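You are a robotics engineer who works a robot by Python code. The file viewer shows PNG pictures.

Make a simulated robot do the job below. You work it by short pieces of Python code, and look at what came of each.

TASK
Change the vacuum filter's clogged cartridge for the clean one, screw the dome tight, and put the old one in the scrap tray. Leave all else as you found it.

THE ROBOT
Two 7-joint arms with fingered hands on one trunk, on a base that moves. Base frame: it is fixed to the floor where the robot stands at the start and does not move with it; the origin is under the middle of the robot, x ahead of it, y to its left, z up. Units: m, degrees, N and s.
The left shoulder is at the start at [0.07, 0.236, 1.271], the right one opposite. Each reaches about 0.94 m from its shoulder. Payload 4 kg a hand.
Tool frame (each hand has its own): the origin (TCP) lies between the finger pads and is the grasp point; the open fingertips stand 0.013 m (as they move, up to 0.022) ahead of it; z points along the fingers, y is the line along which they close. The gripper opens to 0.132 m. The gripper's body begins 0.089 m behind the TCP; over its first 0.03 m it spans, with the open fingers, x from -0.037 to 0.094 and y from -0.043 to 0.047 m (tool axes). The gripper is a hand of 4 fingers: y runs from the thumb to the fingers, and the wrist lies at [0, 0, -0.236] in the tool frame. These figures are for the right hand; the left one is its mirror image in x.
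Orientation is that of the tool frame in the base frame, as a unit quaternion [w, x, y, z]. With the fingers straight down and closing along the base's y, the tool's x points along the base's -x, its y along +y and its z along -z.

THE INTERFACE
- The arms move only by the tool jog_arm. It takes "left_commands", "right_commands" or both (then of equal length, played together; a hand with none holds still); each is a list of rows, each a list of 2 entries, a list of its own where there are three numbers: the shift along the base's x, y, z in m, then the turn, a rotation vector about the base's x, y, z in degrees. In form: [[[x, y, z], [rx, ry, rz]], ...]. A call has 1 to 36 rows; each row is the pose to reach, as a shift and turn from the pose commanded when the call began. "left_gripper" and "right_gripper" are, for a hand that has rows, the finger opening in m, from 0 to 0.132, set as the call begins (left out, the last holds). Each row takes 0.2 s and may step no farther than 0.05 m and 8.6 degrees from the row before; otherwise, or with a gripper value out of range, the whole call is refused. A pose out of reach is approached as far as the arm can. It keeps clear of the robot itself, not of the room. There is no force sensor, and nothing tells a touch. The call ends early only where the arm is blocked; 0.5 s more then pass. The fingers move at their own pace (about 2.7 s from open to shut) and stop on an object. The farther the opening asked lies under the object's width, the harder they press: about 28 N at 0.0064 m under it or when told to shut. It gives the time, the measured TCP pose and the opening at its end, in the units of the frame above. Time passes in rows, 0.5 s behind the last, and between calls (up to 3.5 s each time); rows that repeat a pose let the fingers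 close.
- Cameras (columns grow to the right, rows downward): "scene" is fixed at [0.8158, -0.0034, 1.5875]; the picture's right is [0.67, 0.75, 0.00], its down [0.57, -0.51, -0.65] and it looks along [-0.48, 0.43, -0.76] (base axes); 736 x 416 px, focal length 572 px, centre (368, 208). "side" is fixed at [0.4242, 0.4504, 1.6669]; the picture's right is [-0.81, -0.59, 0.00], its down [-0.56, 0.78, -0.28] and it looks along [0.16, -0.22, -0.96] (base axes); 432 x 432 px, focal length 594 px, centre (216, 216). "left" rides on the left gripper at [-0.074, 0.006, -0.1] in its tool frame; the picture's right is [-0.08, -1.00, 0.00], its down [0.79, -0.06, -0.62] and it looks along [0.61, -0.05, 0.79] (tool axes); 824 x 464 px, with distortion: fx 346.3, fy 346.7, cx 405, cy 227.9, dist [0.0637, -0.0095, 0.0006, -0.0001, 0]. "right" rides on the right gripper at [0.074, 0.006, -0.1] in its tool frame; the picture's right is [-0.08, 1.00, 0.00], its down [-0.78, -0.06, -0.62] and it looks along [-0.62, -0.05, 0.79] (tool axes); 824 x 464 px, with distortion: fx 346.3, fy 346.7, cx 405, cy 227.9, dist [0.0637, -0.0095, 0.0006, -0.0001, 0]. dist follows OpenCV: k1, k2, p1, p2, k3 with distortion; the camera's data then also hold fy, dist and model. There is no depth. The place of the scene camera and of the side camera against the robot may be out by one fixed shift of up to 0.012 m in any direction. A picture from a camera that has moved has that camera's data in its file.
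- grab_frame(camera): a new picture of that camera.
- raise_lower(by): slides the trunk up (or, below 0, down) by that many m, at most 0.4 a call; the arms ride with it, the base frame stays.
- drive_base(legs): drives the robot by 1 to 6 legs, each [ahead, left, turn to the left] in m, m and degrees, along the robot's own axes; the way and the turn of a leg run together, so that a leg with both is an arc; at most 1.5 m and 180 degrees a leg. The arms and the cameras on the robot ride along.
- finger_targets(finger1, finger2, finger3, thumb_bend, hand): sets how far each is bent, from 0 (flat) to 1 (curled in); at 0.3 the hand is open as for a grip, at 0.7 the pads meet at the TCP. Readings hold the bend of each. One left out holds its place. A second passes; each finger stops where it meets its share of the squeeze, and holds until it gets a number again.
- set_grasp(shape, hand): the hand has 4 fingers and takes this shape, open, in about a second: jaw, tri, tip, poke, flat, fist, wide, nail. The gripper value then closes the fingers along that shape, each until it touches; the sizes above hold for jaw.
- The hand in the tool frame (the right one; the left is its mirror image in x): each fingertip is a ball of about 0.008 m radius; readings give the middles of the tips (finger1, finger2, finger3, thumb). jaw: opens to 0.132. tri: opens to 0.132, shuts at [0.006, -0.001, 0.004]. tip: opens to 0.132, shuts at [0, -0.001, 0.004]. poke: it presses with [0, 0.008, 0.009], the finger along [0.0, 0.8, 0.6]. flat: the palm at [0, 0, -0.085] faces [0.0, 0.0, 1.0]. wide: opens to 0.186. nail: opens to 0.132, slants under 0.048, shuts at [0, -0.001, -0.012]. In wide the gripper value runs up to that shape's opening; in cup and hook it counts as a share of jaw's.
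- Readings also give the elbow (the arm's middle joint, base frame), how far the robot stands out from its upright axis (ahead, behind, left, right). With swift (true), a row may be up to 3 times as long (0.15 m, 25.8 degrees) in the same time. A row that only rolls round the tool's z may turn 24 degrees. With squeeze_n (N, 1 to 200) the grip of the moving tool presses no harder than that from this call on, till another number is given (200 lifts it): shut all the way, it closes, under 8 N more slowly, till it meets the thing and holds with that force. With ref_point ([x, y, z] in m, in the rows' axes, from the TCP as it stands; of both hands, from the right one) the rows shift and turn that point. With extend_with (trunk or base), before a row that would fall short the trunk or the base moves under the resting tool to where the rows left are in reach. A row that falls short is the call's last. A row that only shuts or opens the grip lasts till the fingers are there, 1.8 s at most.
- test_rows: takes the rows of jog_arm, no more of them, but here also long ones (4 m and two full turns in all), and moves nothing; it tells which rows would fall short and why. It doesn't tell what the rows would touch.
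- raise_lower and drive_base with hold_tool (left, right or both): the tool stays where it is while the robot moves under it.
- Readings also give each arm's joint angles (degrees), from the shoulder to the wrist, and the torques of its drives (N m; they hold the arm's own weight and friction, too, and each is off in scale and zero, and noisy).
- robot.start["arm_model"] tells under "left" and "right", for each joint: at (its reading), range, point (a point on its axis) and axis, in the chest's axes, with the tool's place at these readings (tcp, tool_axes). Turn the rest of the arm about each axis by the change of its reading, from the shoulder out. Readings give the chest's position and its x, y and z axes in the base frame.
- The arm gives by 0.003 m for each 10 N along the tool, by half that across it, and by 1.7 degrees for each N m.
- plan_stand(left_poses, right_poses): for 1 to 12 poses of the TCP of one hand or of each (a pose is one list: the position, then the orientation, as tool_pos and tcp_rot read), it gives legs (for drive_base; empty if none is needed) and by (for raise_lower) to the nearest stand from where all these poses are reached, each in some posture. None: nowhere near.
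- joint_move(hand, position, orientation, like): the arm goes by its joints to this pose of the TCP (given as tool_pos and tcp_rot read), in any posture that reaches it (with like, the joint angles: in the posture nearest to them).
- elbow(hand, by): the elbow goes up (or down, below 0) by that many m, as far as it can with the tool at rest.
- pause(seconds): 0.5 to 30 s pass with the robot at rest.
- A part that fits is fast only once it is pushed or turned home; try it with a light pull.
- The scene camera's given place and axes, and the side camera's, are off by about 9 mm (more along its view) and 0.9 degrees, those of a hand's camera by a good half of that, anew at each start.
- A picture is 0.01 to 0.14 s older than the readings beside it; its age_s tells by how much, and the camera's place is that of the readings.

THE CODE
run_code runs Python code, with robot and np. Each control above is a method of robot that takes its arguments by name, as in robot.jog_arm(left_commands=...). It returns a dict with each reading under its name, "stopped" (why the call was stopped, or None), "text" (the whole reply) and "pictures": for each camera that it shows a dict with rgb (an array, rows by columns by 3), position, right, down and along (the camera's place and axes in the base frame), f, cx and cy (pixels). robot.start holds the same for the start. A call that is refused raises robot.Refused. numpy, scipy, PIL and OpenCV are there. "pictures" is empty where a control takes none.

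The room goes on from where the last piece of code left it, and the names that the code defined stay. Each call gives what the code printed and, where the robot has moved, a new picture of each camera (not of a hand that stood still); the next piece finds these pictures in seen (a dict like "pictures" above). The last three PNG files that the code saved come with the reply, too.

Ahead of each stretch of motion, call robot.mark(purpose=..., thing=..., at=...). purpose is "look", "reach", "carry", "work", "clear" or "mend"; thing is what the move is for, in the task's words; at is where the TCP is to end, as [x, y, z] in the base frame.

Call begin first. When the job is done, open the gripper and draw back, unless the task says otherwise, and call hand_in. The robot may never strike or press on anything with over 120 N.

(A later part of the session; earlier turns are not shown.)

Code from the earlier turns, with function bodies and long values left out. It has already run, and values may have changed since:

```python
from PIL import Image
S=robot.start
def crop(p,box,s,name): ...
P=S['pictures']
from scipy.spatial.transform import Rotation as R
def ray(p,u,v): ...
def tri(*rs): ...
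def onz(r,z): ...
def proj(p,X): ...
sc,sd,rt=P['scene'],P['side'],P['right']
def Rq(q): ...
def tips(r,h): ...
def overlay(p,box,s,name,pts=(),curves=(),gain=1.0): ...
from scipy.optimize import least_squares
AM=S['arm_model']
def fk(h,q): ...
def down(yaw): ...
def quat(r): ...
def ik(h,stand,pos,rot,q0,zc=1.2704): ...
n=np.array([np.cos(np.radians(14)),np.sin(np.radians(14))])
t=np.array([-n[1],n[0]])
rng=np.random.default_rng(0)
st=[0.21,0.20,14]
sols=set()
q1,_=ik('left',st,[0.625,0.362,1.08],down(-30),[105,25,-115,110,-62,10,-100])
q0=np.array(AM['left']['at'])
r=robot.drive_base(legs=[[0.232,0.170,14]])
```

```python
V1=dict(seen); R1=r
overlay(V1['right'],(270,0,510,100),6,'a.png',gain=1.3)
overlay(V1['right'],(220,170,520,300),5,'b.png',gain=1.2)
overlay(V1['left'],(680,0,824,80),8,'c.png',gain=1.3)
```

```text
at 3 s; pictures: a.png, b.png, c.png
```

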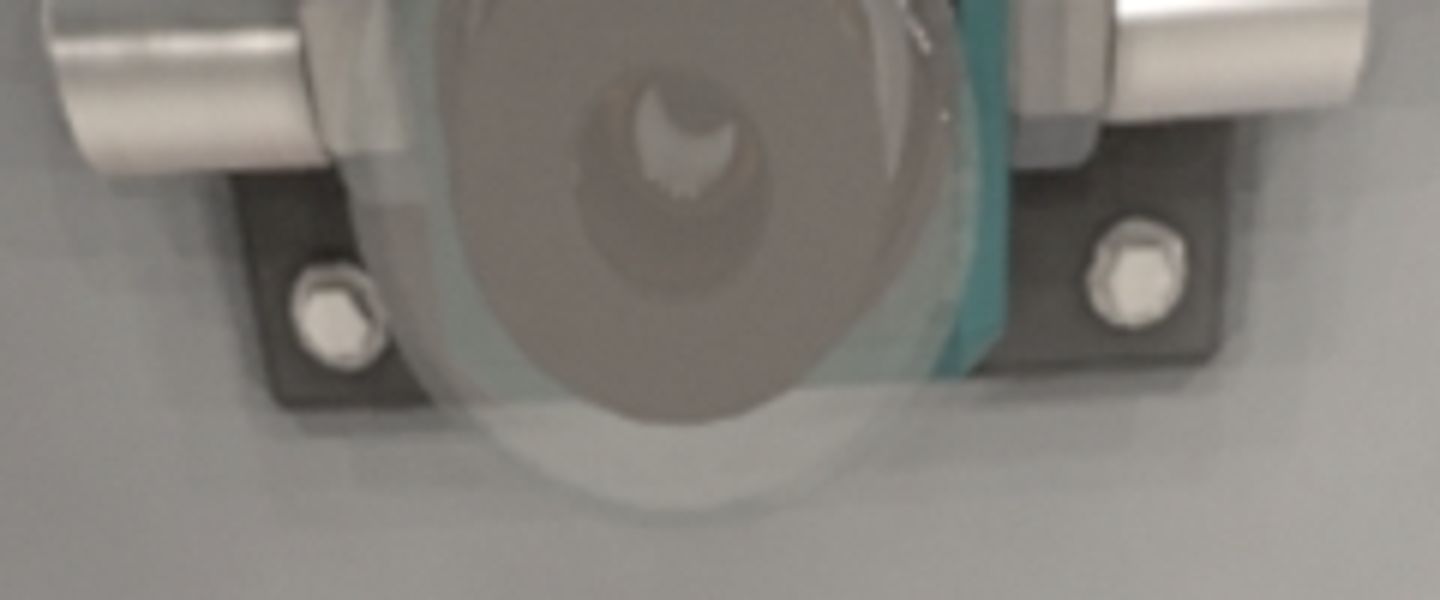

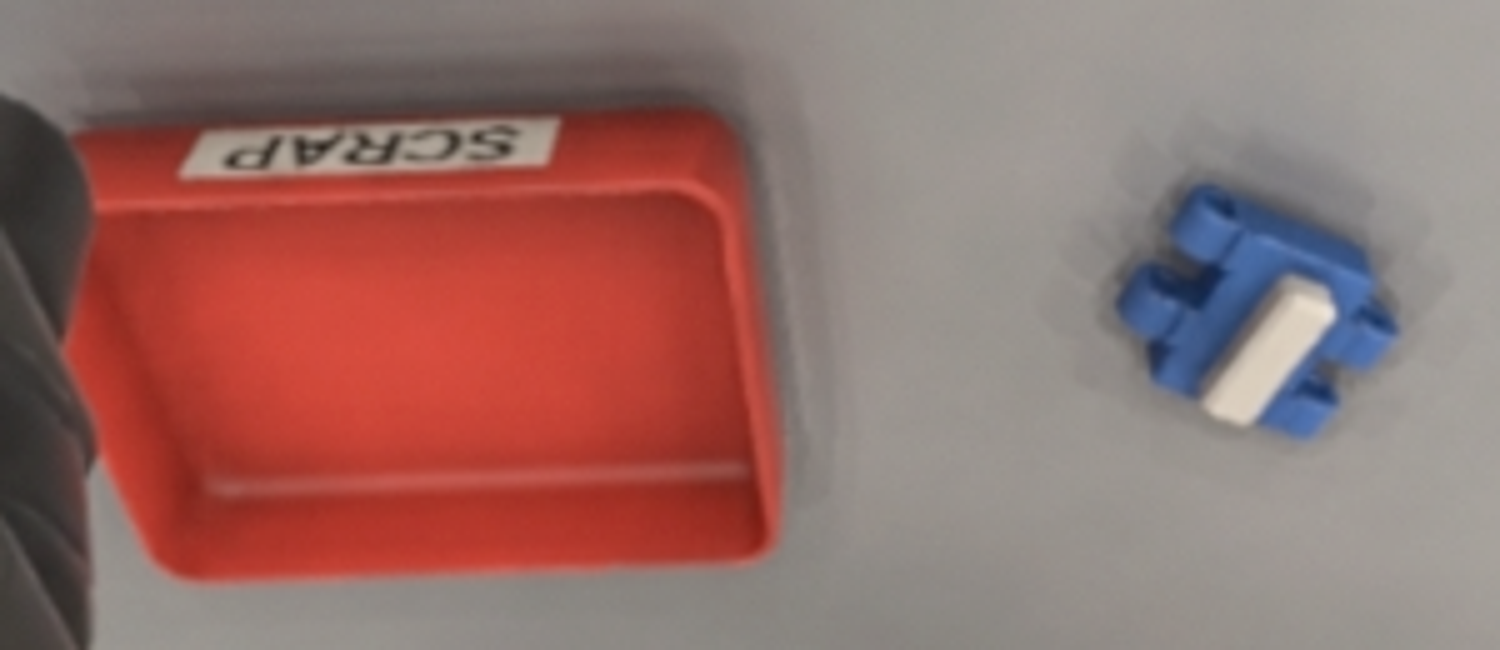

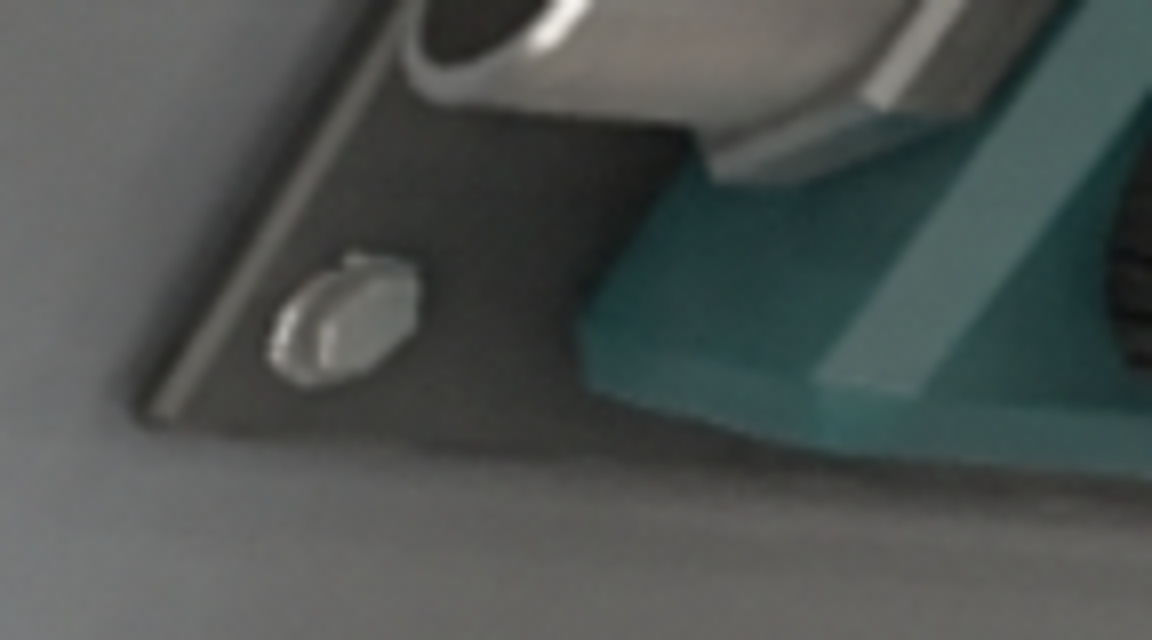

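```python
from scipy.spatial.transform import Slerp
from scipy.interpolate import PchipInterpolator
CMD={}
def sync(r,h): CMD[h]=(np.array(r[h+'_tool_pos'],float),Rq(r[h+'_tcp_rot']))
sync(r,'left');sync(r,'right')
def yaw_of(rot):
    y=rot.apply([0,1,0]);return np.degrees(np.arctan2(y[1],y[0]))-90
YAW={'left':yaw_of(CMD['left'][1]),'right':yaw_of(CMD['right'][1])}
def path(h,wps,step=0.04,astep=8.0,n=None,ease=True):
    """wps: [x,y,z,yaw]; smooth curve through them from the commanded pose"""
    W=np.array([[*CMD[h][0],YAW[h]]]+[list(w) for w in wps],float)
    d=np.maximum(np.linalg.norm(np.diff(W[:,:3],axis=0),axis=1)/step,np.abs(np.diff(W[:,3]))/astep)+1e-6
    s=np.r_[0,np.cumsum(d)]; f=PchipInterpolator(s,W)
    ss=np.linspace(0,s[-1],600);Q=f(ss)
    dd=np.maximum(np.linalg.norm(np.diff(Q[:,:3],axis=0),axis=1)/step,np.abs(np.diff(Q[:,3]))/astep)
    c=np.r_[0,np.cumsum(dd)]
    N=n or int(np.ceil(c[-1]+(1 if ease else 0)))
    w=np.ones(N)
    if ease and N>2: w[0]=w[-1]=0.5
    u=np.cumsum(w)/w.sum()*c[-1]
    return f(np.interp(u,c,ss))
def rows(h,Q):
    p0,r0=CMD[h];out=[];prev=np.zeros(3)
    for q in Q:
        rv=np.degrees((down(q[3])*r0.inv()).as_rotvec())
        a=np.linalg.norm(rv)
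        if a>1e-6:
            c=[rv*(1+k*360/a) for k in(-1,0,1)]; rv=min(c,key=lambda v:np.linalg.norm(v-prev))
        prev=rv
        out.append([[float(x) for x in q[:3]-p0],[float(x) for x in rv]])
    return out
def show(r,hs=('left','right')):
    print('t',r['time'],'stopped',r['stopped'])
    for h in hs:
        rot=Rq(r[h+'_tcp_rot'])
        print(h,r[h+'_tool_pos'],'yaw %.1f'%yaw_of(rot),'z',rot.apply([0,0,1]).round(3),'w',r[h+'_grip_width'],'cmd',CMD[h][0],round(YAW[h],1))
        print('   q',r[h+'_joint angles'],'tau',r[h+'_joint torques'])
        print('   tips',r[h+'_fingertips'])
def go(L=None,Rr=None,**kw):
    global r
    a={}
    if L is not None: a['left_commands']=rows('left',L)
    if Rr is not None: a['right_commands']=rows('right',Rr)
    r=robot.jog_arm(**a,**kw)
    for h,Q in(('left',L),('right',Rr)):
        if Q is not None: CMD[h]=(np.array(Q[-1][:3],float),down(Q[-1][3]));YAW[h]=float(Q[-1][3])
    if r['stopped']: print('STOPPED',r['text'])
    return r
Q=path('right',[[0.69,0.25,1.087,50],[0.74,0.05,1.03,104]],step=0.045)
print(Q)
tr=robot.test_rows(right_commands=rows('right',Q));print(tr['text'])
```

```text
[[  0.6608   0.3689   1.0871  17.9898]
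 [  0.6676   0.3411   1.0871  25.4689]
 [  0.6744   0.3133   1.0871  32.9481]
 [  0.6812   0.2855   1.087   40.4272]
 [  0.6881   0.2578   1.087   47.9064]
 [  0.6949   0.23     1.0862  55.3855]
 [  0.7018   0.2023   1.0827  62.8647]
 [  0.7087   0.1746   1.0769  70.3438]
 [  0.7157   0.1469   1.0689  77.823 ]
 [  0.7226   0.1192   1.0592  85.3021]
 [  0.7295   0.0915   1.0482  92.7813]
 [  0.7365   0.0638   1.0363 100.2604]
 [  0.74     0.05     1.03   104.    ]]
every row is in reach
right fingertips at the last pose, as now bent (base frame): [[0.673, 0.008, 1.025], [0.668, 0.031, 1.025], [0.662, 0.053, 1.025], [0.812, 0.067, 1.026]]
at 3 s; pictures: scene, side
```

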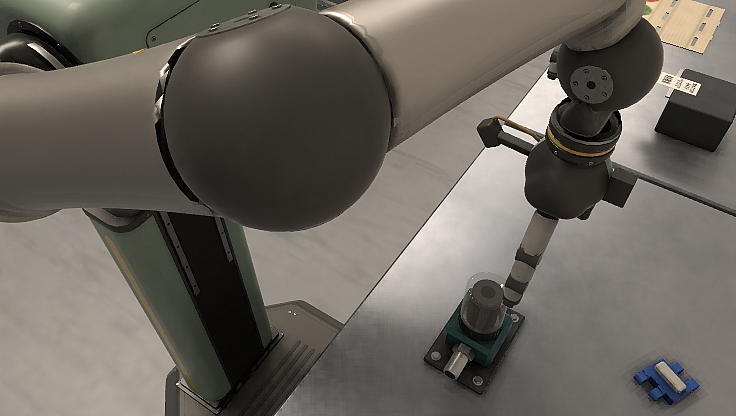

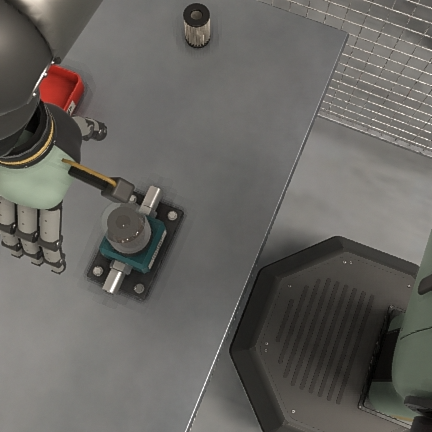

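```python
robot.mark(purpose="clear",thing="vacuum filter's dome",at=[0.74,0.05,1.03])
go(Rr=Q,right_gripper=0.085); show(r,('right',))
```

```text
t 5.6 stopped None
right [0.7403, 0.0488, 1.0283] yaw -255.9 z [ 0.  0. -1.] w 0.0854 cmd [0.74 0.05 1.03] 104.0
   q [131.9, 45.9, -133.0, 116.7, -68.0, 20.0, -25.8] tau [16.53, -5.57, 8.75, -2.6, 0.04, 0.0, -0.13]
   tips [[0.0233, 0.0504, 0.0045], [-0.0001, 0.0497, 0.0053], [-0.0234, 0.0503, 0.0045], [0.0002, -0.0515, 0.0031]]
at 6 s; pictures: scene, right, side
```

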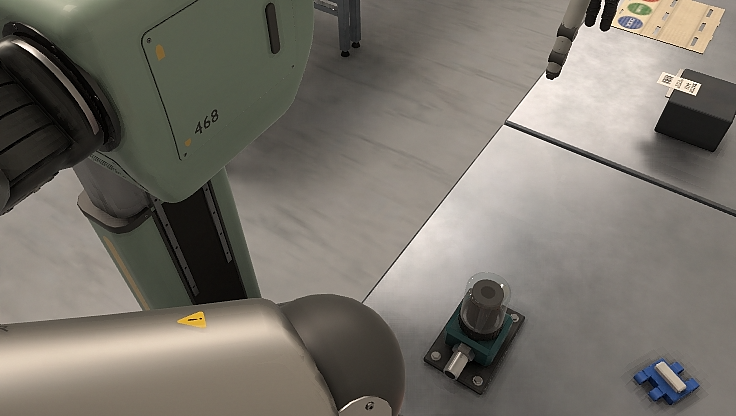

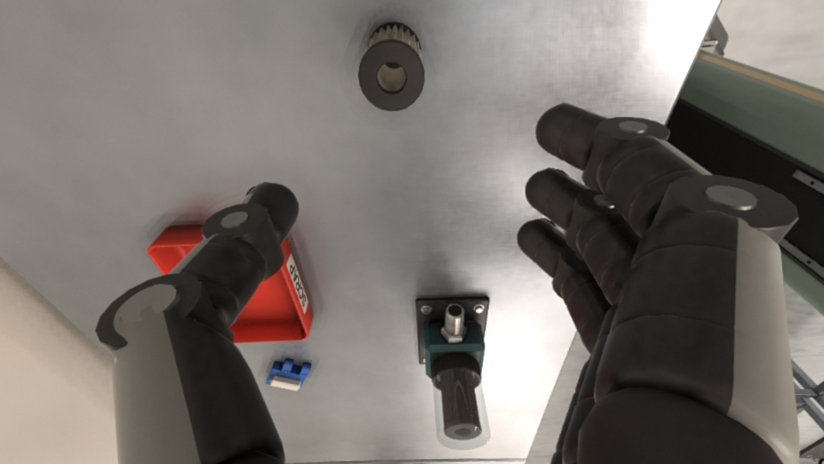

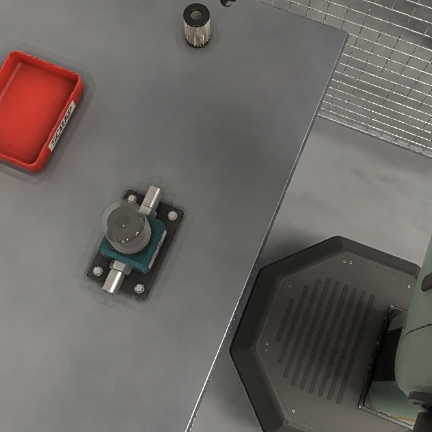

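```python
V2=dict(seen);R2=r
def avg(cam,k=6):
    ps=[robot.grab_frame(camera=cam)['pictures'][cam] for _ in range(k)]
    p=dict(ps[-1]);p['rgb']=np.mean([x['rgb'] for x in ps],0).astype(np.uint8);return p
overlay(V2['right'],(400,285,510,460),7,'a.png',gain=1.6)
overlay(V2['right'],(345,10,440,120),9,'b.png',gain=1.4)
overlay(V2['right'],(130,210,330,400),6,'c.png',gain=1.2)
```

```text
at 6 s; pictures: a.png, b.png, c.png
```

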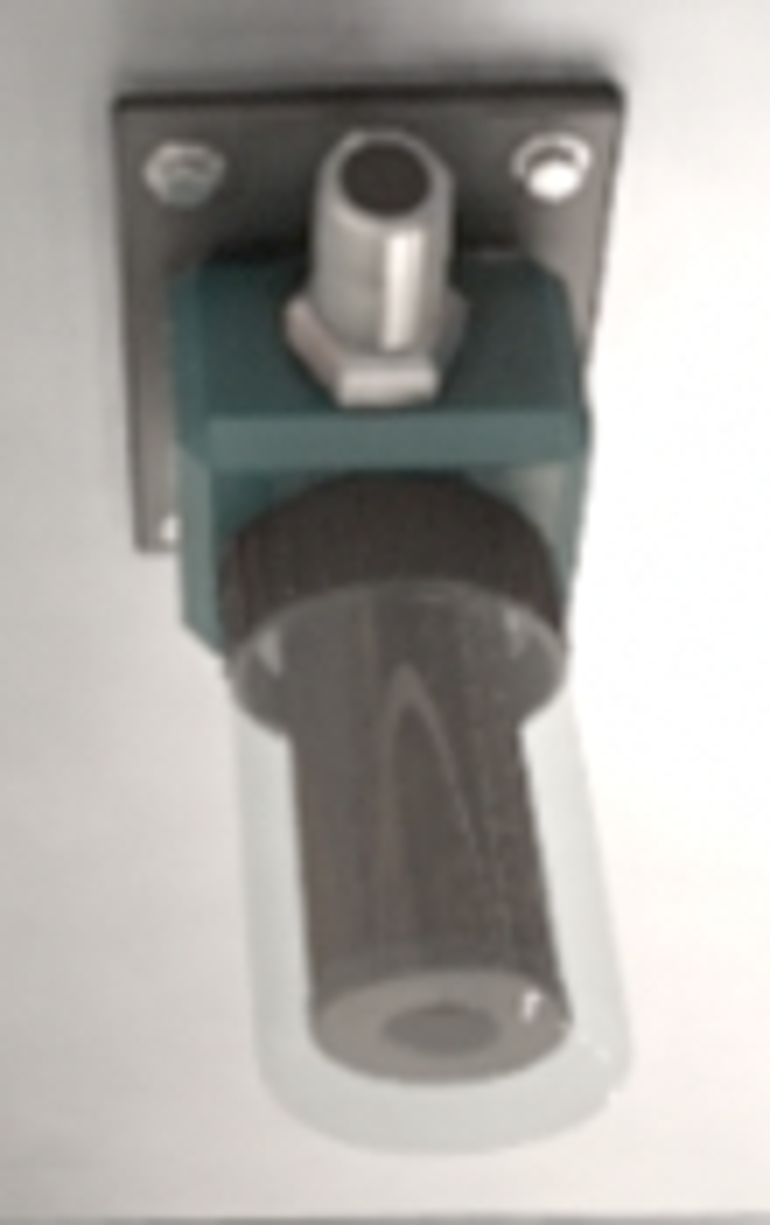

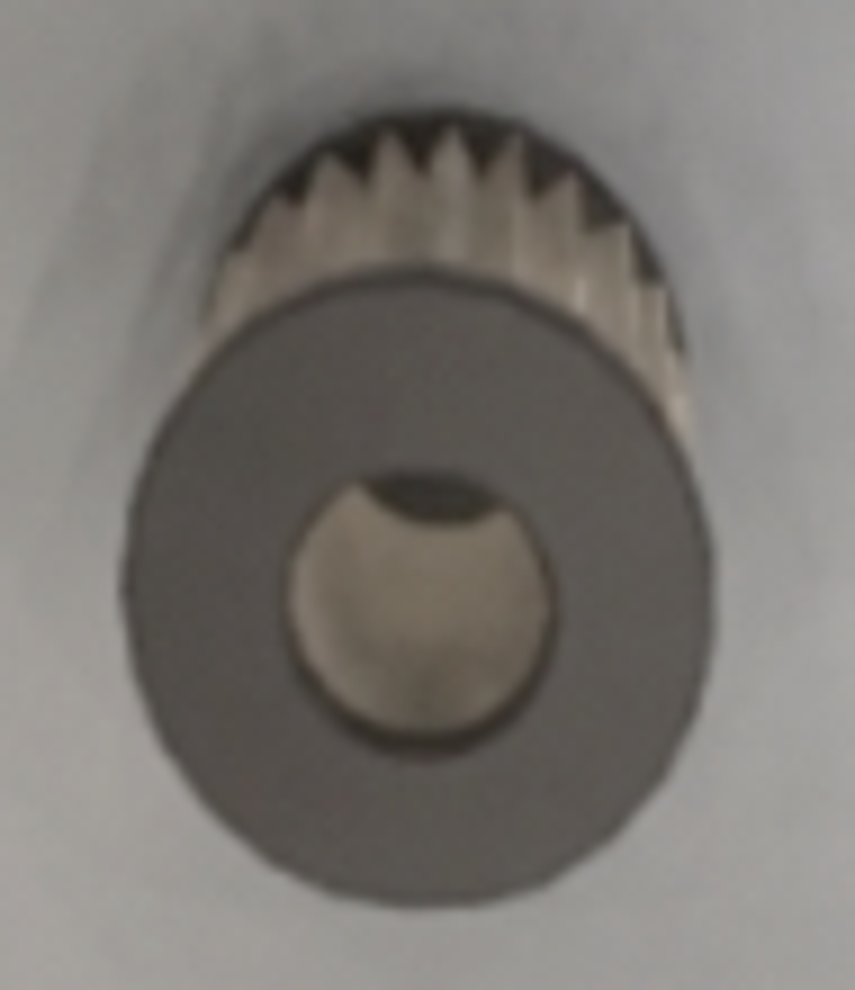

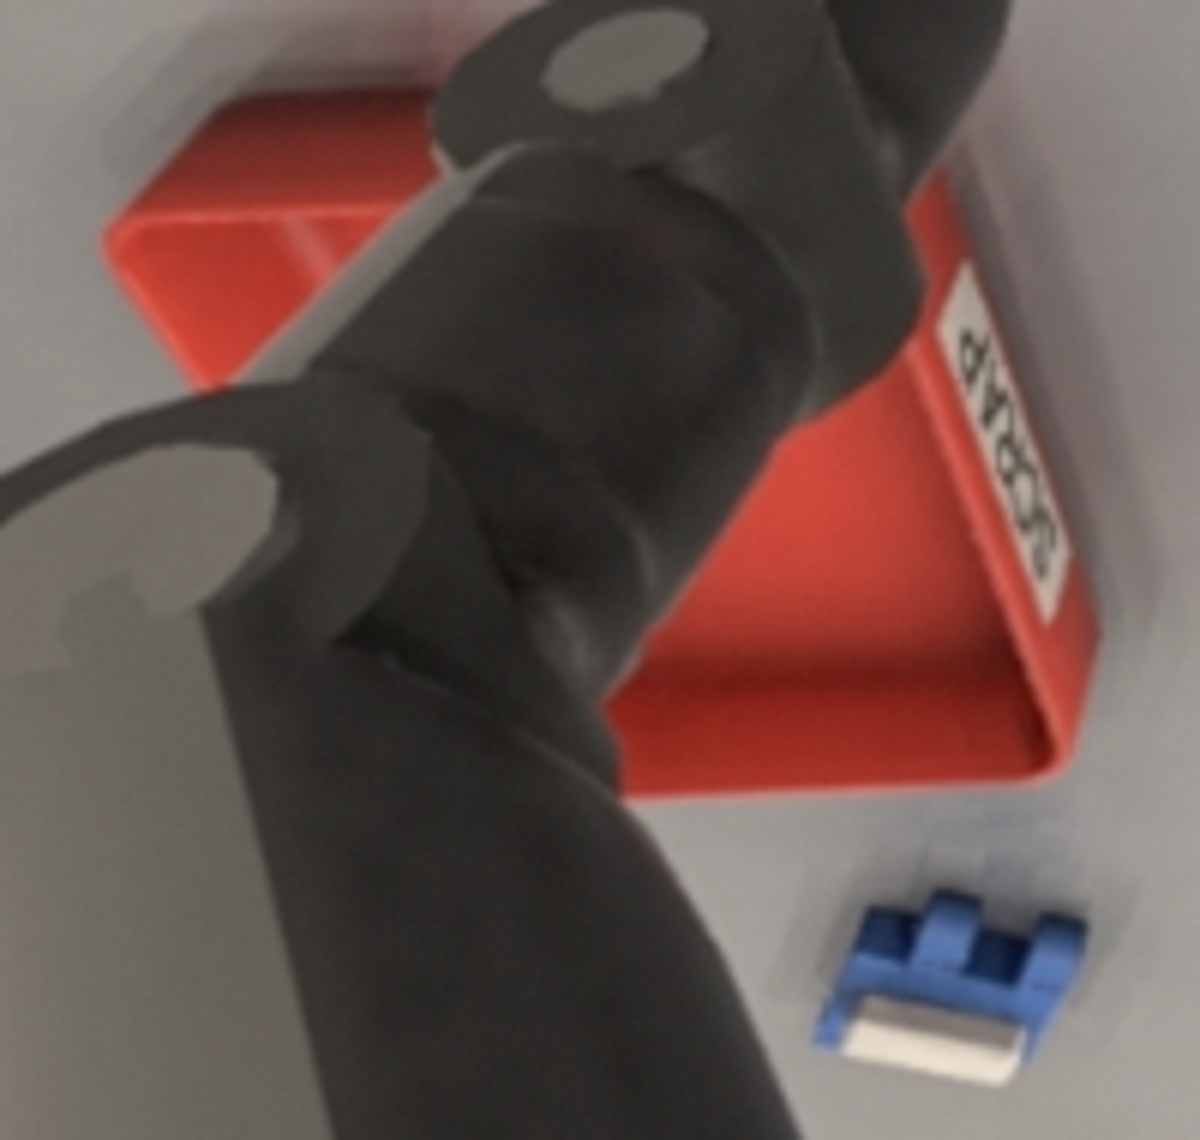

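```python
OBS=[]
def ob(name,cam,p,u,v,s=0.6): OBS.append((name,cam,{k:x for k,x in p.items() if k!='rgb'},u,v,s))
r0_,r1_,r2_,l1_=P['right'],V1['right'],V2['right'],V1['left']
for nm,L_ in {
 'B1':[('scene',sc,435.8,355.5),('side',sd,172.8,215.5),('right',r2_,479.0,310.4)],
 'B2':[('scene',sc,477.8,380.3),('side',sd,132.2,198.8),('right',r1_,325.5,53.7),('right',r2_,426.4,310.7)],
 'B3':[('scene',sc,514.7,317.6),('side',sd,97.8,270.8),('right',r1_,459.5,46.7)],
 'B4':[('right',r0_,774,135.7),('side',sd,139.2,288.7),('left',l1_,726.2,40.2)],
 'OC':[('scene',sc,488,292.5),('side',sd,123,222),('right',r1_,382.5,30.3),('right',r2_,462.9,431.7)],
 'NC':[('right',r0_,399,305.7),('side',sd,196.6,14.8),('right',r2_,391.8,78)],
 'LPt':[('right',r0_,549,317.3),('right',r1_,256,205.6),('right',r2_,286.3,262.5),('side',sd,73,100.8)],
 'LPb':[('right',r0_,545,306.7),('right',r1_,260.4,196.2),('right',r2_,291.2,253.8),('side',sd,76,105.3)],
 'LSt':[('right',r1_,330,203.2),('right',r2_,304.5,313.7),('side',sd,48,146.7)],
 'LSb':[('right',r1_,332.2,193.6),('right',r2_,308.8,302.5),('side',sd,51.3,151.3)],
 }.items():
    for c,p,u,v in L_: ob(nm,c,p,u,v)
KN={}
tl,tr_=tips(S,'left'),tips(S,'right')
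KN['r1'],KN['r2'],KN['r3'],KN['rt']=tr_; KN['l1'],KN['l2'],KN['l3'],KN['lt']=tl
ob('r3','side',sd,180+543/4,60+174/4,1.5);ob('r2','side',sd,180+614/4,60+218/4,1.5);ob('r1','side',sd,180+685/4,60+265/4,1.5)
ob('l1','scene',sc,100+1341/4,40+173/4,1.5);ob('l2','scene',sc,100+1293/4,40+143/4,1.5);ob('l3','scene',sc,100+1243/4,40+112/4,1.5)
ob('lt','scene',sc,100+954/4,40+346/4,1.5);ob('r3','scene',sc,100+713/4,40+990/4,1.5);ob('rt','scene',sc,100+146/4,40+1302/4,2)
CAMS=['scene','side','right','left']; CAL={c:np.zeros(6) for c in CAMS}
def cor(p,cam,x=None):
    x=CAL[cam] if x is None else x
    M=np.stack([p['right'],p['down'],p['along']],1); M=R.from_matrix(M).as_matrix()
    q=dict(p);q['position']=np.array(p['position'])+M@x[:3];M2=M@R.from_rotvec(x[3:]).as_matrix()
    q['right'],q['down'],q['along']=M2.T;return q
PT={}
def ba(extra=None):
    names=sorted({o[0] for o in OBS if o[0] not in KN})
    X0=[PT[nm] if nm in PT else tri(*[ray(cor(o[2],o[1]),o[3],o[4]) for o in OBS if o[0]==nm])[0] for nm in names]
    x0=np.r_[np.concatenate([CAL[c] for c in CAMS]),np.concatenate(X0)]
    def f(x):
        cal={c:x[6*i:6*i+6] for i,c in enumerate(CAMS)};pt=dict(KN);pt.update({nm:x[24+3*i:27+3*i] for i,nm in enumerate(names)})
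        res=[(proj(cor(p,c,cal[c]),pt[nm])[0]-[u,v])/s for nm,c,p,u,v,s in OBS]
        for c in CAMS:
            sp,sr=(0.008,0.010) if c in('scene','side') else (0.003,0.006)
            res+= [cal[c][:3]/sp,cal[c][3:]/sr]
        zs=[pt[b][2] for b in('B1','B2','B3','B4')];res.append((np.array(zs)-np.mean(zs))/0.0003)
        res.append(((pt['B1']+pt['B3'])-(pt['B2']+pt['B4']))[:2]/0.0005)
        if extra: res.append(extra(pt))
        return np.concatenate(res)
    s=least_squares(f,x0,x_scale=0.001);C=np.linalg.inv(s.jac.T@s.jac);sg=np.sqrt(np.diag(C))
    for i,c in enumerate(CAMS): CAL[c]=s.x[6*i:6*i+6];print(c,CAL[c][:3]*1000,np.degrees(CAL[c][3:]))
    for i,nm in enumerate(names): PT[nm]=s.x[24+3*i:27+3*i];print(nm,PT[nm],sg[24+3*i:27+3*i]*1000)
    e=s.fun[:2*len(OBS)].reshape(-1,2);print('rms',np.sqrt((e**2).mean()),[(OBS[i][0],OBS[i][1],e[i].round(1)) for i in range(len(OBS)) if np.abs(e[i]).max()>1.8])
ba()
print('bolt centre',np.mean([PT[b] for b in('B1','B2','B3','B4')],0))
```

```text
scene [-2.1486 -3.3528  3.5565] [ 0.1533 -0.1321  1.0202]
side [  6.0238  -0.1772 -11.8761] [-0.2556 -0.1129  0.1215]
right [-1.5945  4.5832 -1.6788] [-0.1788  0.19   -0.4023]
left [0.317  2.2877 0.8797] [-0.2066 -0.0344  0.164 ]
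B1 [0.6046 0.2993 0.862 ] [0.5585 0.607  1.7711]
B2 [0.6671 0.3131 0.8619] [0.4536 0.4723 1.7689]
B3 [0.6415 0.4241 0.862 ] [0.5122 0.6077 1.7853]
B4 [0.5789 0.4103 0.8619] [0.6562 0.7753 1.7627]
LPb [0.8278 0.2459 0.8599] [0.5295 0.472  1.8294]
LPt [0.8295 0.246  0.875 ] [0.5169 0.4609 1.8036]
LSb [0.8097 0.3245 0.8595] [0.5896 0.5473 1.9412]
LSt [0.8109 0.3248 0.876 ] [0.5776 0.535  1.899 ]
NC [0.7498 0.0392 0.9107] [0.5577 0.4487 1.8375]
OC [0.623  0.3622 0.9736] [0.4453 0.5222 1.7049]
rms 0.4212879495787708 []
bolt centre [0.623  0.3617 0.862 ]
at 6 s; pictures: none, as the robot has not moved
```

```python
def circ(c,rad,z):
    a=np.linspace(0,2*np.pi,60);return np.stack([c[0]+rad*np.cos(a),c[1]+rad*np.sin(a),0*a+z],1)
F=np.array([0.623,0.362]);N=PT['NC'][:2]
cs=[circ(F,0.02,0.9736),circ(F,0.029,0.978),circ(F,0.031,0.918),circ(F,0.031,0.898),circ(F,0.022,0.986)]
overlay(cor(V2['right'],'right'),(400,285,510,460),7,'a.png',curves=cs,gain=1.3)
overlay(cor(V2['scene'],'scene'),(440,255,540,375),9,'b.png',curves=cs,gain=1.4)
cn=[circ(N,0.02,0.9107),circ(N,0.02,0.848),circ(N,0.009,0.9107)]
i1=overlay(cor(V2['right'],'right'),(345,10,440,120),7,'c.png',curves=cn,gain=1.4)
i2=overlay(cor(P['right'],'right'),(365,250,435,327),10,'c.png',curves=cn,gain=1.4)
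im=Image.new('RGB',(i1.width+i2.width,770));im.paste(i1,(0,0));im.paste(i2,(i1.width,0));im.save('c.png')
```

```text
at 6 s; pictures: a.png, b.png, c.png
```

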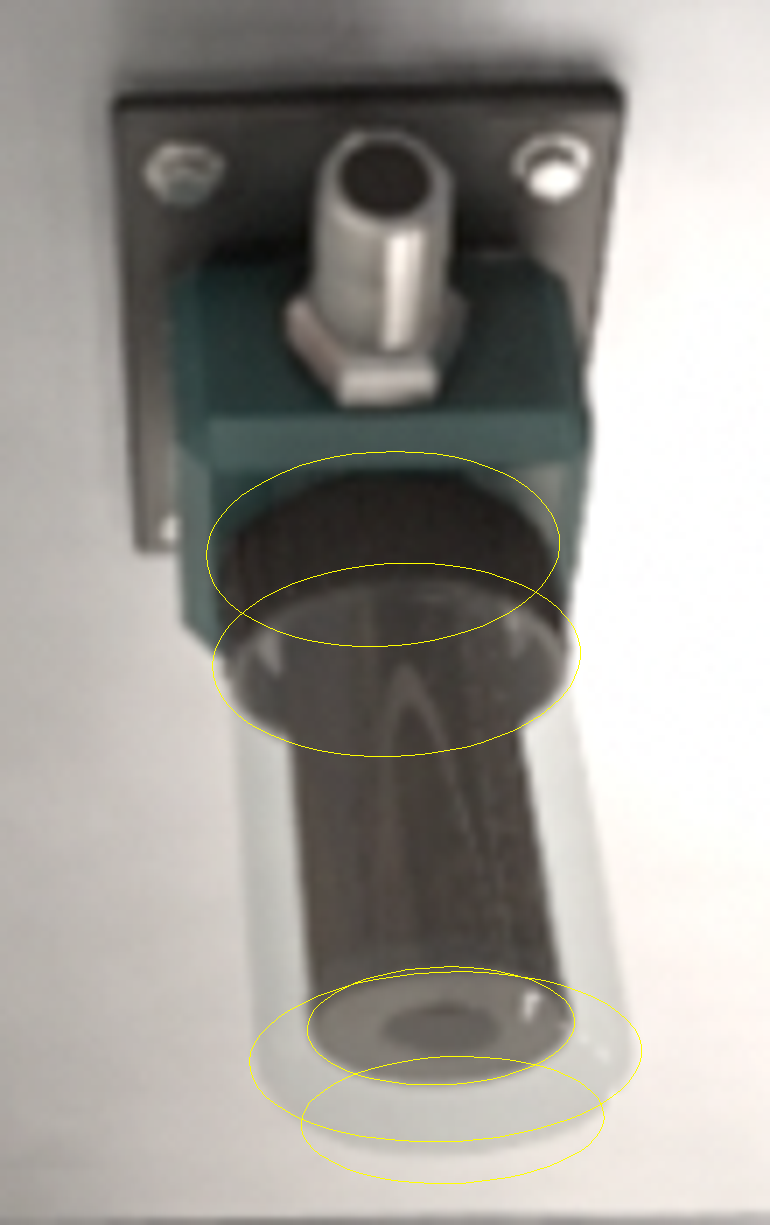

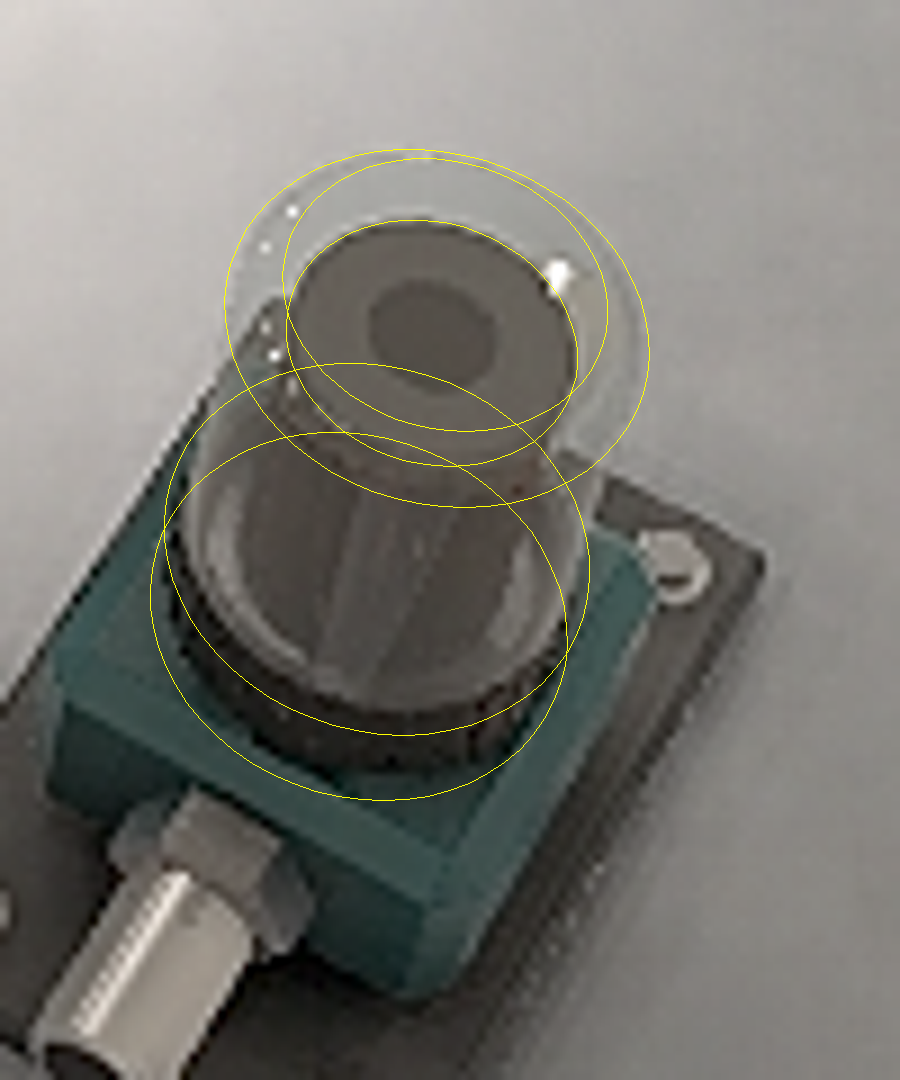

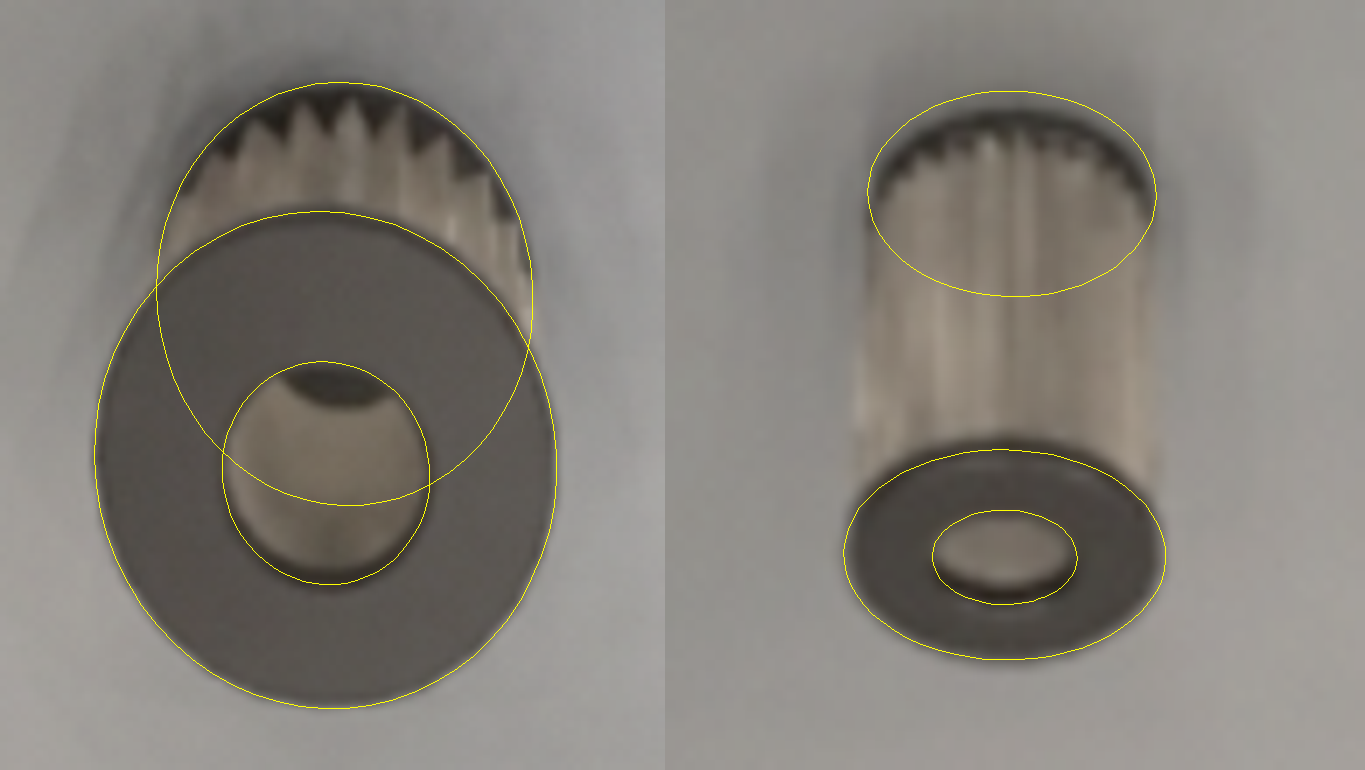

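```python
st=[0.2067,0.196,14.3]
Rb=R.from_euler('z',st[2],degrees=True)
def w(p): return Rb.apply(np.array(p)+[0.004,0,0])+[st[0],st[1],1.271]
q0=np.array(r['left_joint angles'])
for tgt in ([0.615,0.375,1.09],[0.60,0.42,1.10]):
    q1,e=ik('left',st,tgt,down(-50),[105,25,-115,110,-62,10,-100]);print(tgt,q1,e)
    for s_ in np.linspace(0,1,11):
        a,b,pts=fk('left',q0+(q1-q0)*s_)
        tp=[w(a+b@np.array(x)) for x in r['left_fingertips']]
        print(w(a).round(3),'low tip',min(tp,key=lambda x:x[2]).round(3),'min y',round(min(x[1] for x in tp),3),'elbow',w(pts[3]).round(2))
```

```text
[0.615, 0.375, 1.09] [ 132.   21. -116.  117.  -63.   31. -150.] 0.0
[0.481 0.68  1.126] low tip [0.439 0.745 1.121] min y 0.606 elbow [0.19 0.7  1.5 ]
[0.476 0.685 1.113] low tip [0.431 0.744 1.091] min y 0.614 elbow [0.14 0.73 1.45]
[0.489 0.665 1.093] low tip [0.447 0.718 1.056] min y 0.597 elbow [0.12 0.76 1.38]
[0.519 0.621 1.078] low tip [0.483 0.67  1.03 ] min y 0.558 elbow [0.13 0.77 1.32]
[0.553 0.56  1.076] low tip [0.529 0.606 1.019] min y 0.501 elbow [0.17 0.79 1.27]
[0.582 0.489 1.085] low tip [0.569 0.535 1.024] min y 0.434 elbow [0.24 0.79 1.24]
[0.596 0.42  1.096] low tip [0.597 0.469 1.035] min y 0.367 elbow [0.31 0.78 1.25]
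[0.598 0.364 1.101] low tip [0.611 0.417 1.046] min y 0.313 elbow [0.37 0.75 1.29]
[0.595 0.333 1.097] low tip [0.621 0.392 1.053] min y 0.282 elbow [0.42 0.71 1.34]
[0.598 0.335 1.088] low tip [0.634 0.398 1.061] min y 0.285 elbow [0.45 0.66 1.42]
[0.614 0.37  1.091] low tip [0.655 0.436 1.085] min y 0.322 elbow [0.44 0.6  1.49]
[0.6, 0.42, 1.1] [ 135.   28. -118.  121.  -66.   31. -155.] 0.0
[0.481 0.68  1.126] low tip [0.439 0.745 1.121] min y 0.606 elbow [0.19 0.7  1.5 ]
[0.472 0.687 1.114] low tip [0.427 0.746 1.094] min y 0.615 elbow [0.14 0.73 1.45]
[0.481 0.668 1.095] low tip [0.439 0.723 1.06 ] min y 0.6 elbow [0.11 0.75 1.39]
[0.506 0.628 1.08 ] low tip [0.472 0.679 1.033] min y 0.562 elbow [0.12 0.77 1.33]
[0.538 0.571 1.076] low tip [0.514 0.62  1.021] min y 0.509 elbow [0.16 0.78 1.28]
[0.564 0.506 1.082] low tip [0.553 0.556 1.023] min y 0.448 elbow [0.22 0.79 1.25]
[0.579 0.445 1.091] low tip [0.581 0.496 1.033] min y 0.389 elbow [0.28 0.78 1.26]
[0.583 0.397 1.096] low tip [0.598 0.452 1.044] min y 0.343 elbow [0.35 0.76 1.29]
[0.582 0.373 1.095] low tip [0.61  0.433 1.054] min y 0.321 elbow [0.39 0.73 1.35]
[0.586 0.38  1.092] low tip [0.623 0.444 1.067] min y 0.33 elbow [0.41 0.69 1.42]
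[0.598 0.419 1.102] low tip [0.656 0.466 1.097] min y 0.371 elbow [0.41 0.63 1.49]
at 6 s; pictures: none, as the robot has not moved
```

```python
robot.mark(purpose="reach",thing="dome",at=[0.623,0.362,0.95])
tgt=[0.621,0.364,1.085]
q1,e=ik('left',st,tgt,down(-50),[105,25,-115,110,-62,10,-100])
r=robot.joint_move(hand='left',position=tgt,orientation=quat(down(-50)),like=[float(x) for x in q1])
CMD['left']=(np.array(tgt),down(-50));YAW['left']=-50.
show(r)
```

```text
t 11.7 stopped None
left [0.6204, 0.3636, 1.0846] yaw -50.0 z [-0.002  0.001 -1.   ] w 0.1317 cmd [0.621 0.364 1.085] -50.0
   q [130.5, 19.5, -113.9, 116.4, -64.7, 29.8, -148.6] tau [14.57, 0.46, 5.96, -3.26, -0.1, -0.03, 0.01]
   tips [[-0.0222, 0.0739, 0.0049], [-0.0002, 0.0743, 0.0051], [0.0238, 0.0735, 0.0051], [0.0003, -0.0763, 0.0037]]
right [0.7392, 0.0476, 1.0275] yaw -256.0 z [-0.002  0.001 -1.   ] w 0.0854 cmd [0.74 0.05 1.03] 104.0
   q [131.9, 46.1, -132.8, 116.9, -68.2, 20.1, -25.7] tau [16.49, -5.27, 8.68, -2.27, 0.05, 0.06, -0.09]
   tips [[0.0233, 0.0504, 0.0045], [-0.0001, 0.0497, 0.0053], [-0.0234, 0.0503, 0.0045], [0.0002, -0.0515, 0.0031]]
at 12 s; pictures: scene, left, side
```

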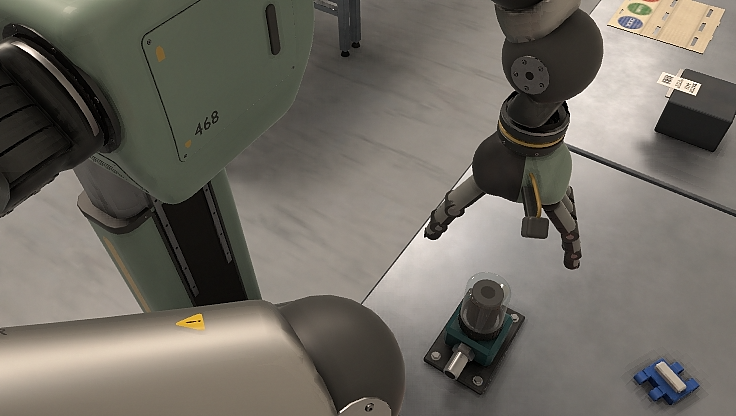

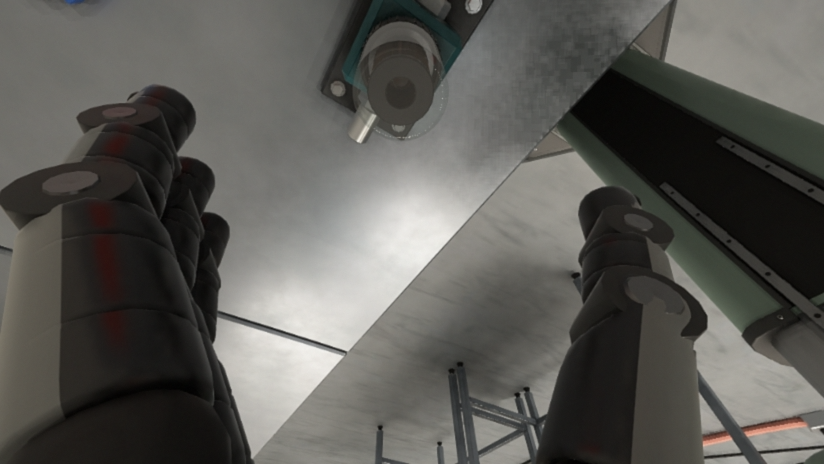

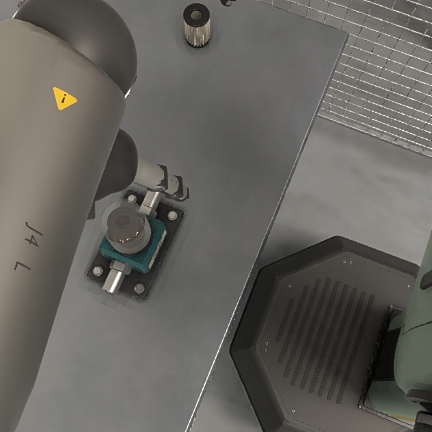

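```python
V3=dict(seen);R3=r
cs=[circ(F,0.02,0.9736),circ(F,0.028,0.977),circ(F,0.029,0.920)]
overlay(cor(V3['left'],'left'),(310,0,500,150),7,'a.png',curves=cs,pts=[(PT[b],0.005) for b in('B1','B2','B3','B4')],gain=1.6)
overlay(cor(V3['scene'],'scene'),(400,150,620,400),5,'b.png',curves=cs,pts=[(x,0.008) for x in tips(r,'left')],gain=1.4)
```

```text
at 12 s; pictures: a.png, b.png
```

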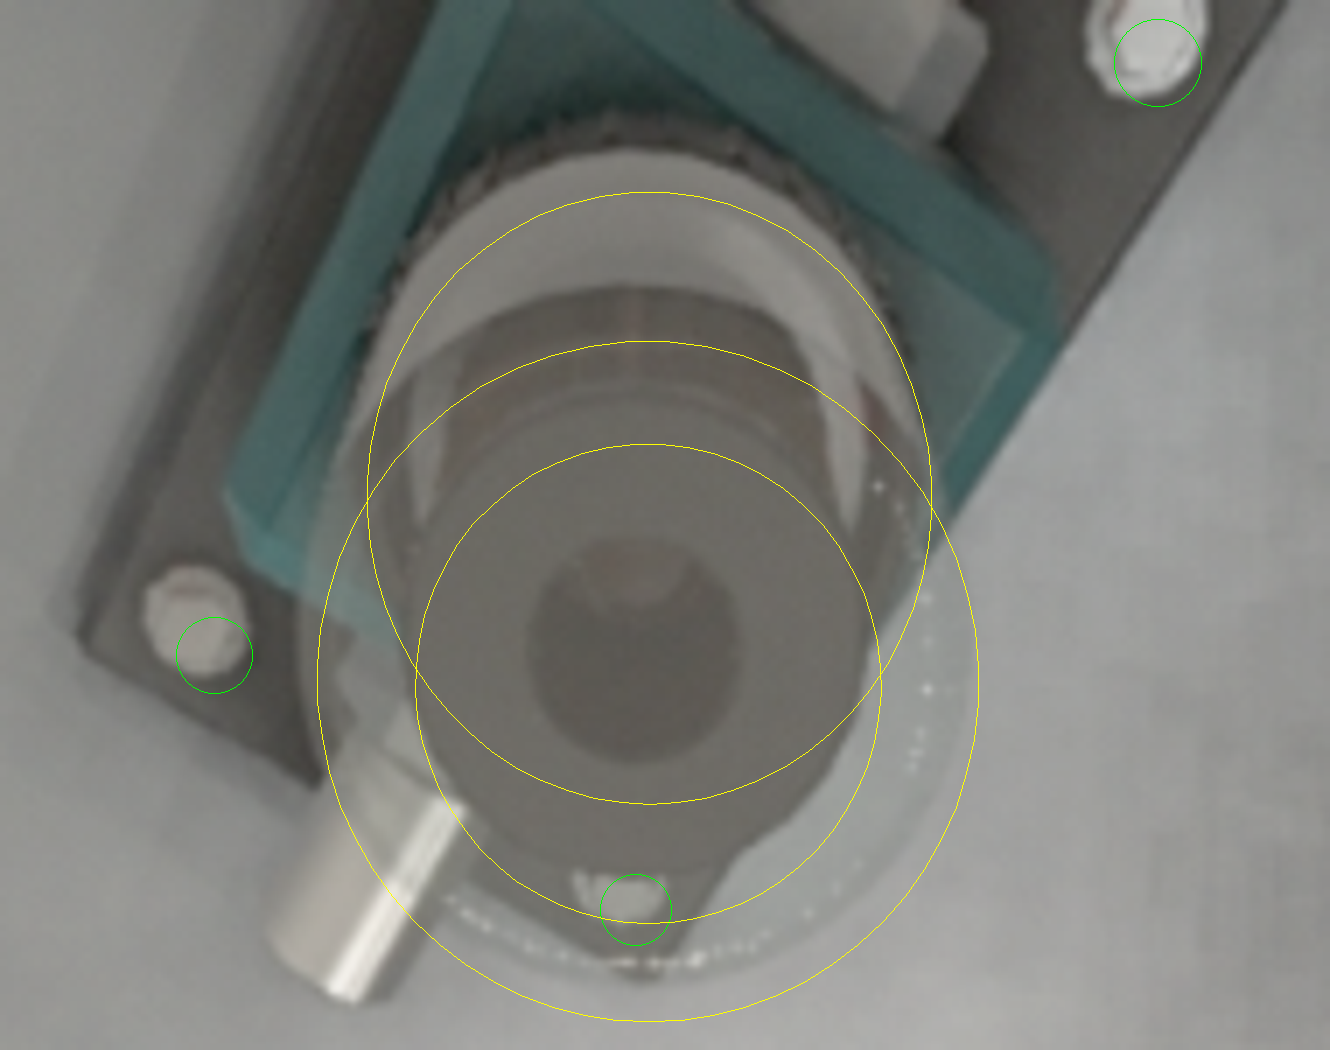

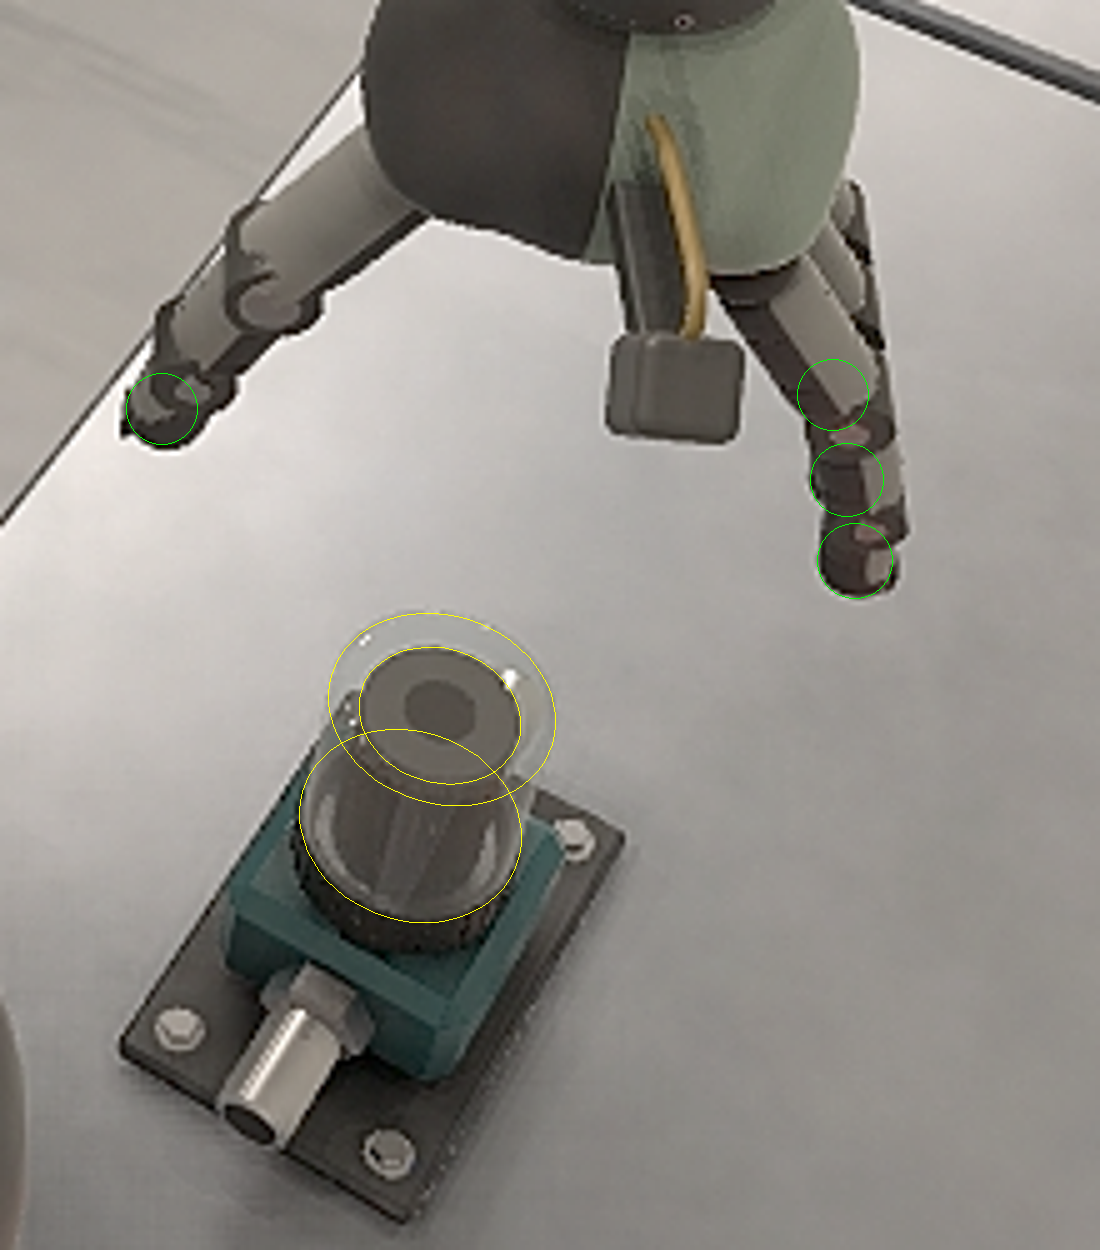

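```python
l3_=V3['left']
ob('OC','left',l3_,310+634/7,649/7);ob('B3','left',l3_,310+200/7,632/7);ob('B1','left',l3_,310+1148/7,38/7);ob('B4','left',l3_,310+628/7,889/7,1.2)
t3=tips(R3,'left');KN['m1'],KN['m2'],KN['m3'],KN['mt']=t3
ob('m1','scene',sc,400+857/5,150+562/5,0.8);ob('mt','scene',sc,400+163/5,150+412/5,0.8)
ba()
F=(PT['OC'][:2]+np.mean([PT[b] for b in('B1','B2','B3','B4')],0)[:2])/2;print(F)
Q=np.array([[*F,0.95,-50]]+[[*F,0.95+0.003*k/14,-50+22*k] for k in range(1,15)])
print(robot.test_rows(left_commands=rows('left',Q))['text'])
```

```text
scene [-3.1316 -3.5615  4.054 ] [ 0.1422 -0.0577  0.9922]
side [  7.1793  -0.4451 -11.0504] [-0.2427 -0.2034  0.1026]
right [-2.3657  4.8297 -1.8255] [-0.1995  0.277  -0.4059]
left [1.5632 6.5611 2.9119] [ 0.1383  0.1291 -0.1599]
B1 [0.6048 0.2993 0.8629] [0.4653 0.4567 1.4568]
B2 [0.6673 0.3131 0.8628] [0.4268 0.4442 1.4519]
B3 [0.6415 0.4238 0.8629] [0.4402 0.5353 1.4664]
B4 [0.5788 0.4099 0.8629] [0.5549 0.6437 1.4433]
LPb [0.8279 0.246  0.8605] [0.5253 0.4685 1.5375]
LPt [0.8296 0.246  0.8756] [0.5128 0.4575 1.5124]
LSb [0.8097 0.3244 0.8601] [0.5864 0.5426 1.6564]
LSt [0.811  0.3247 0.8766] [0.5743 0.5302 1.6151]
NC [0.7502 0.0393 0.911 ] [0.5263 0.4358 1.5644]
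OC [0.6232 0.3616 0.9741] [0.4048 0.4599 1.375 ]
rms 0.4349277134717661 []
[0.6232 0.3616]
every row is in reach
left fingertips at the last pose, as now bent (base frame): [[0.691, 0.324, 0.948], [0.696, 0.346, 0.948], [0.7, 0.369, 0.948], [0.549, 0.377, 0.949]]
at 12 s; pictures: scene, side
```

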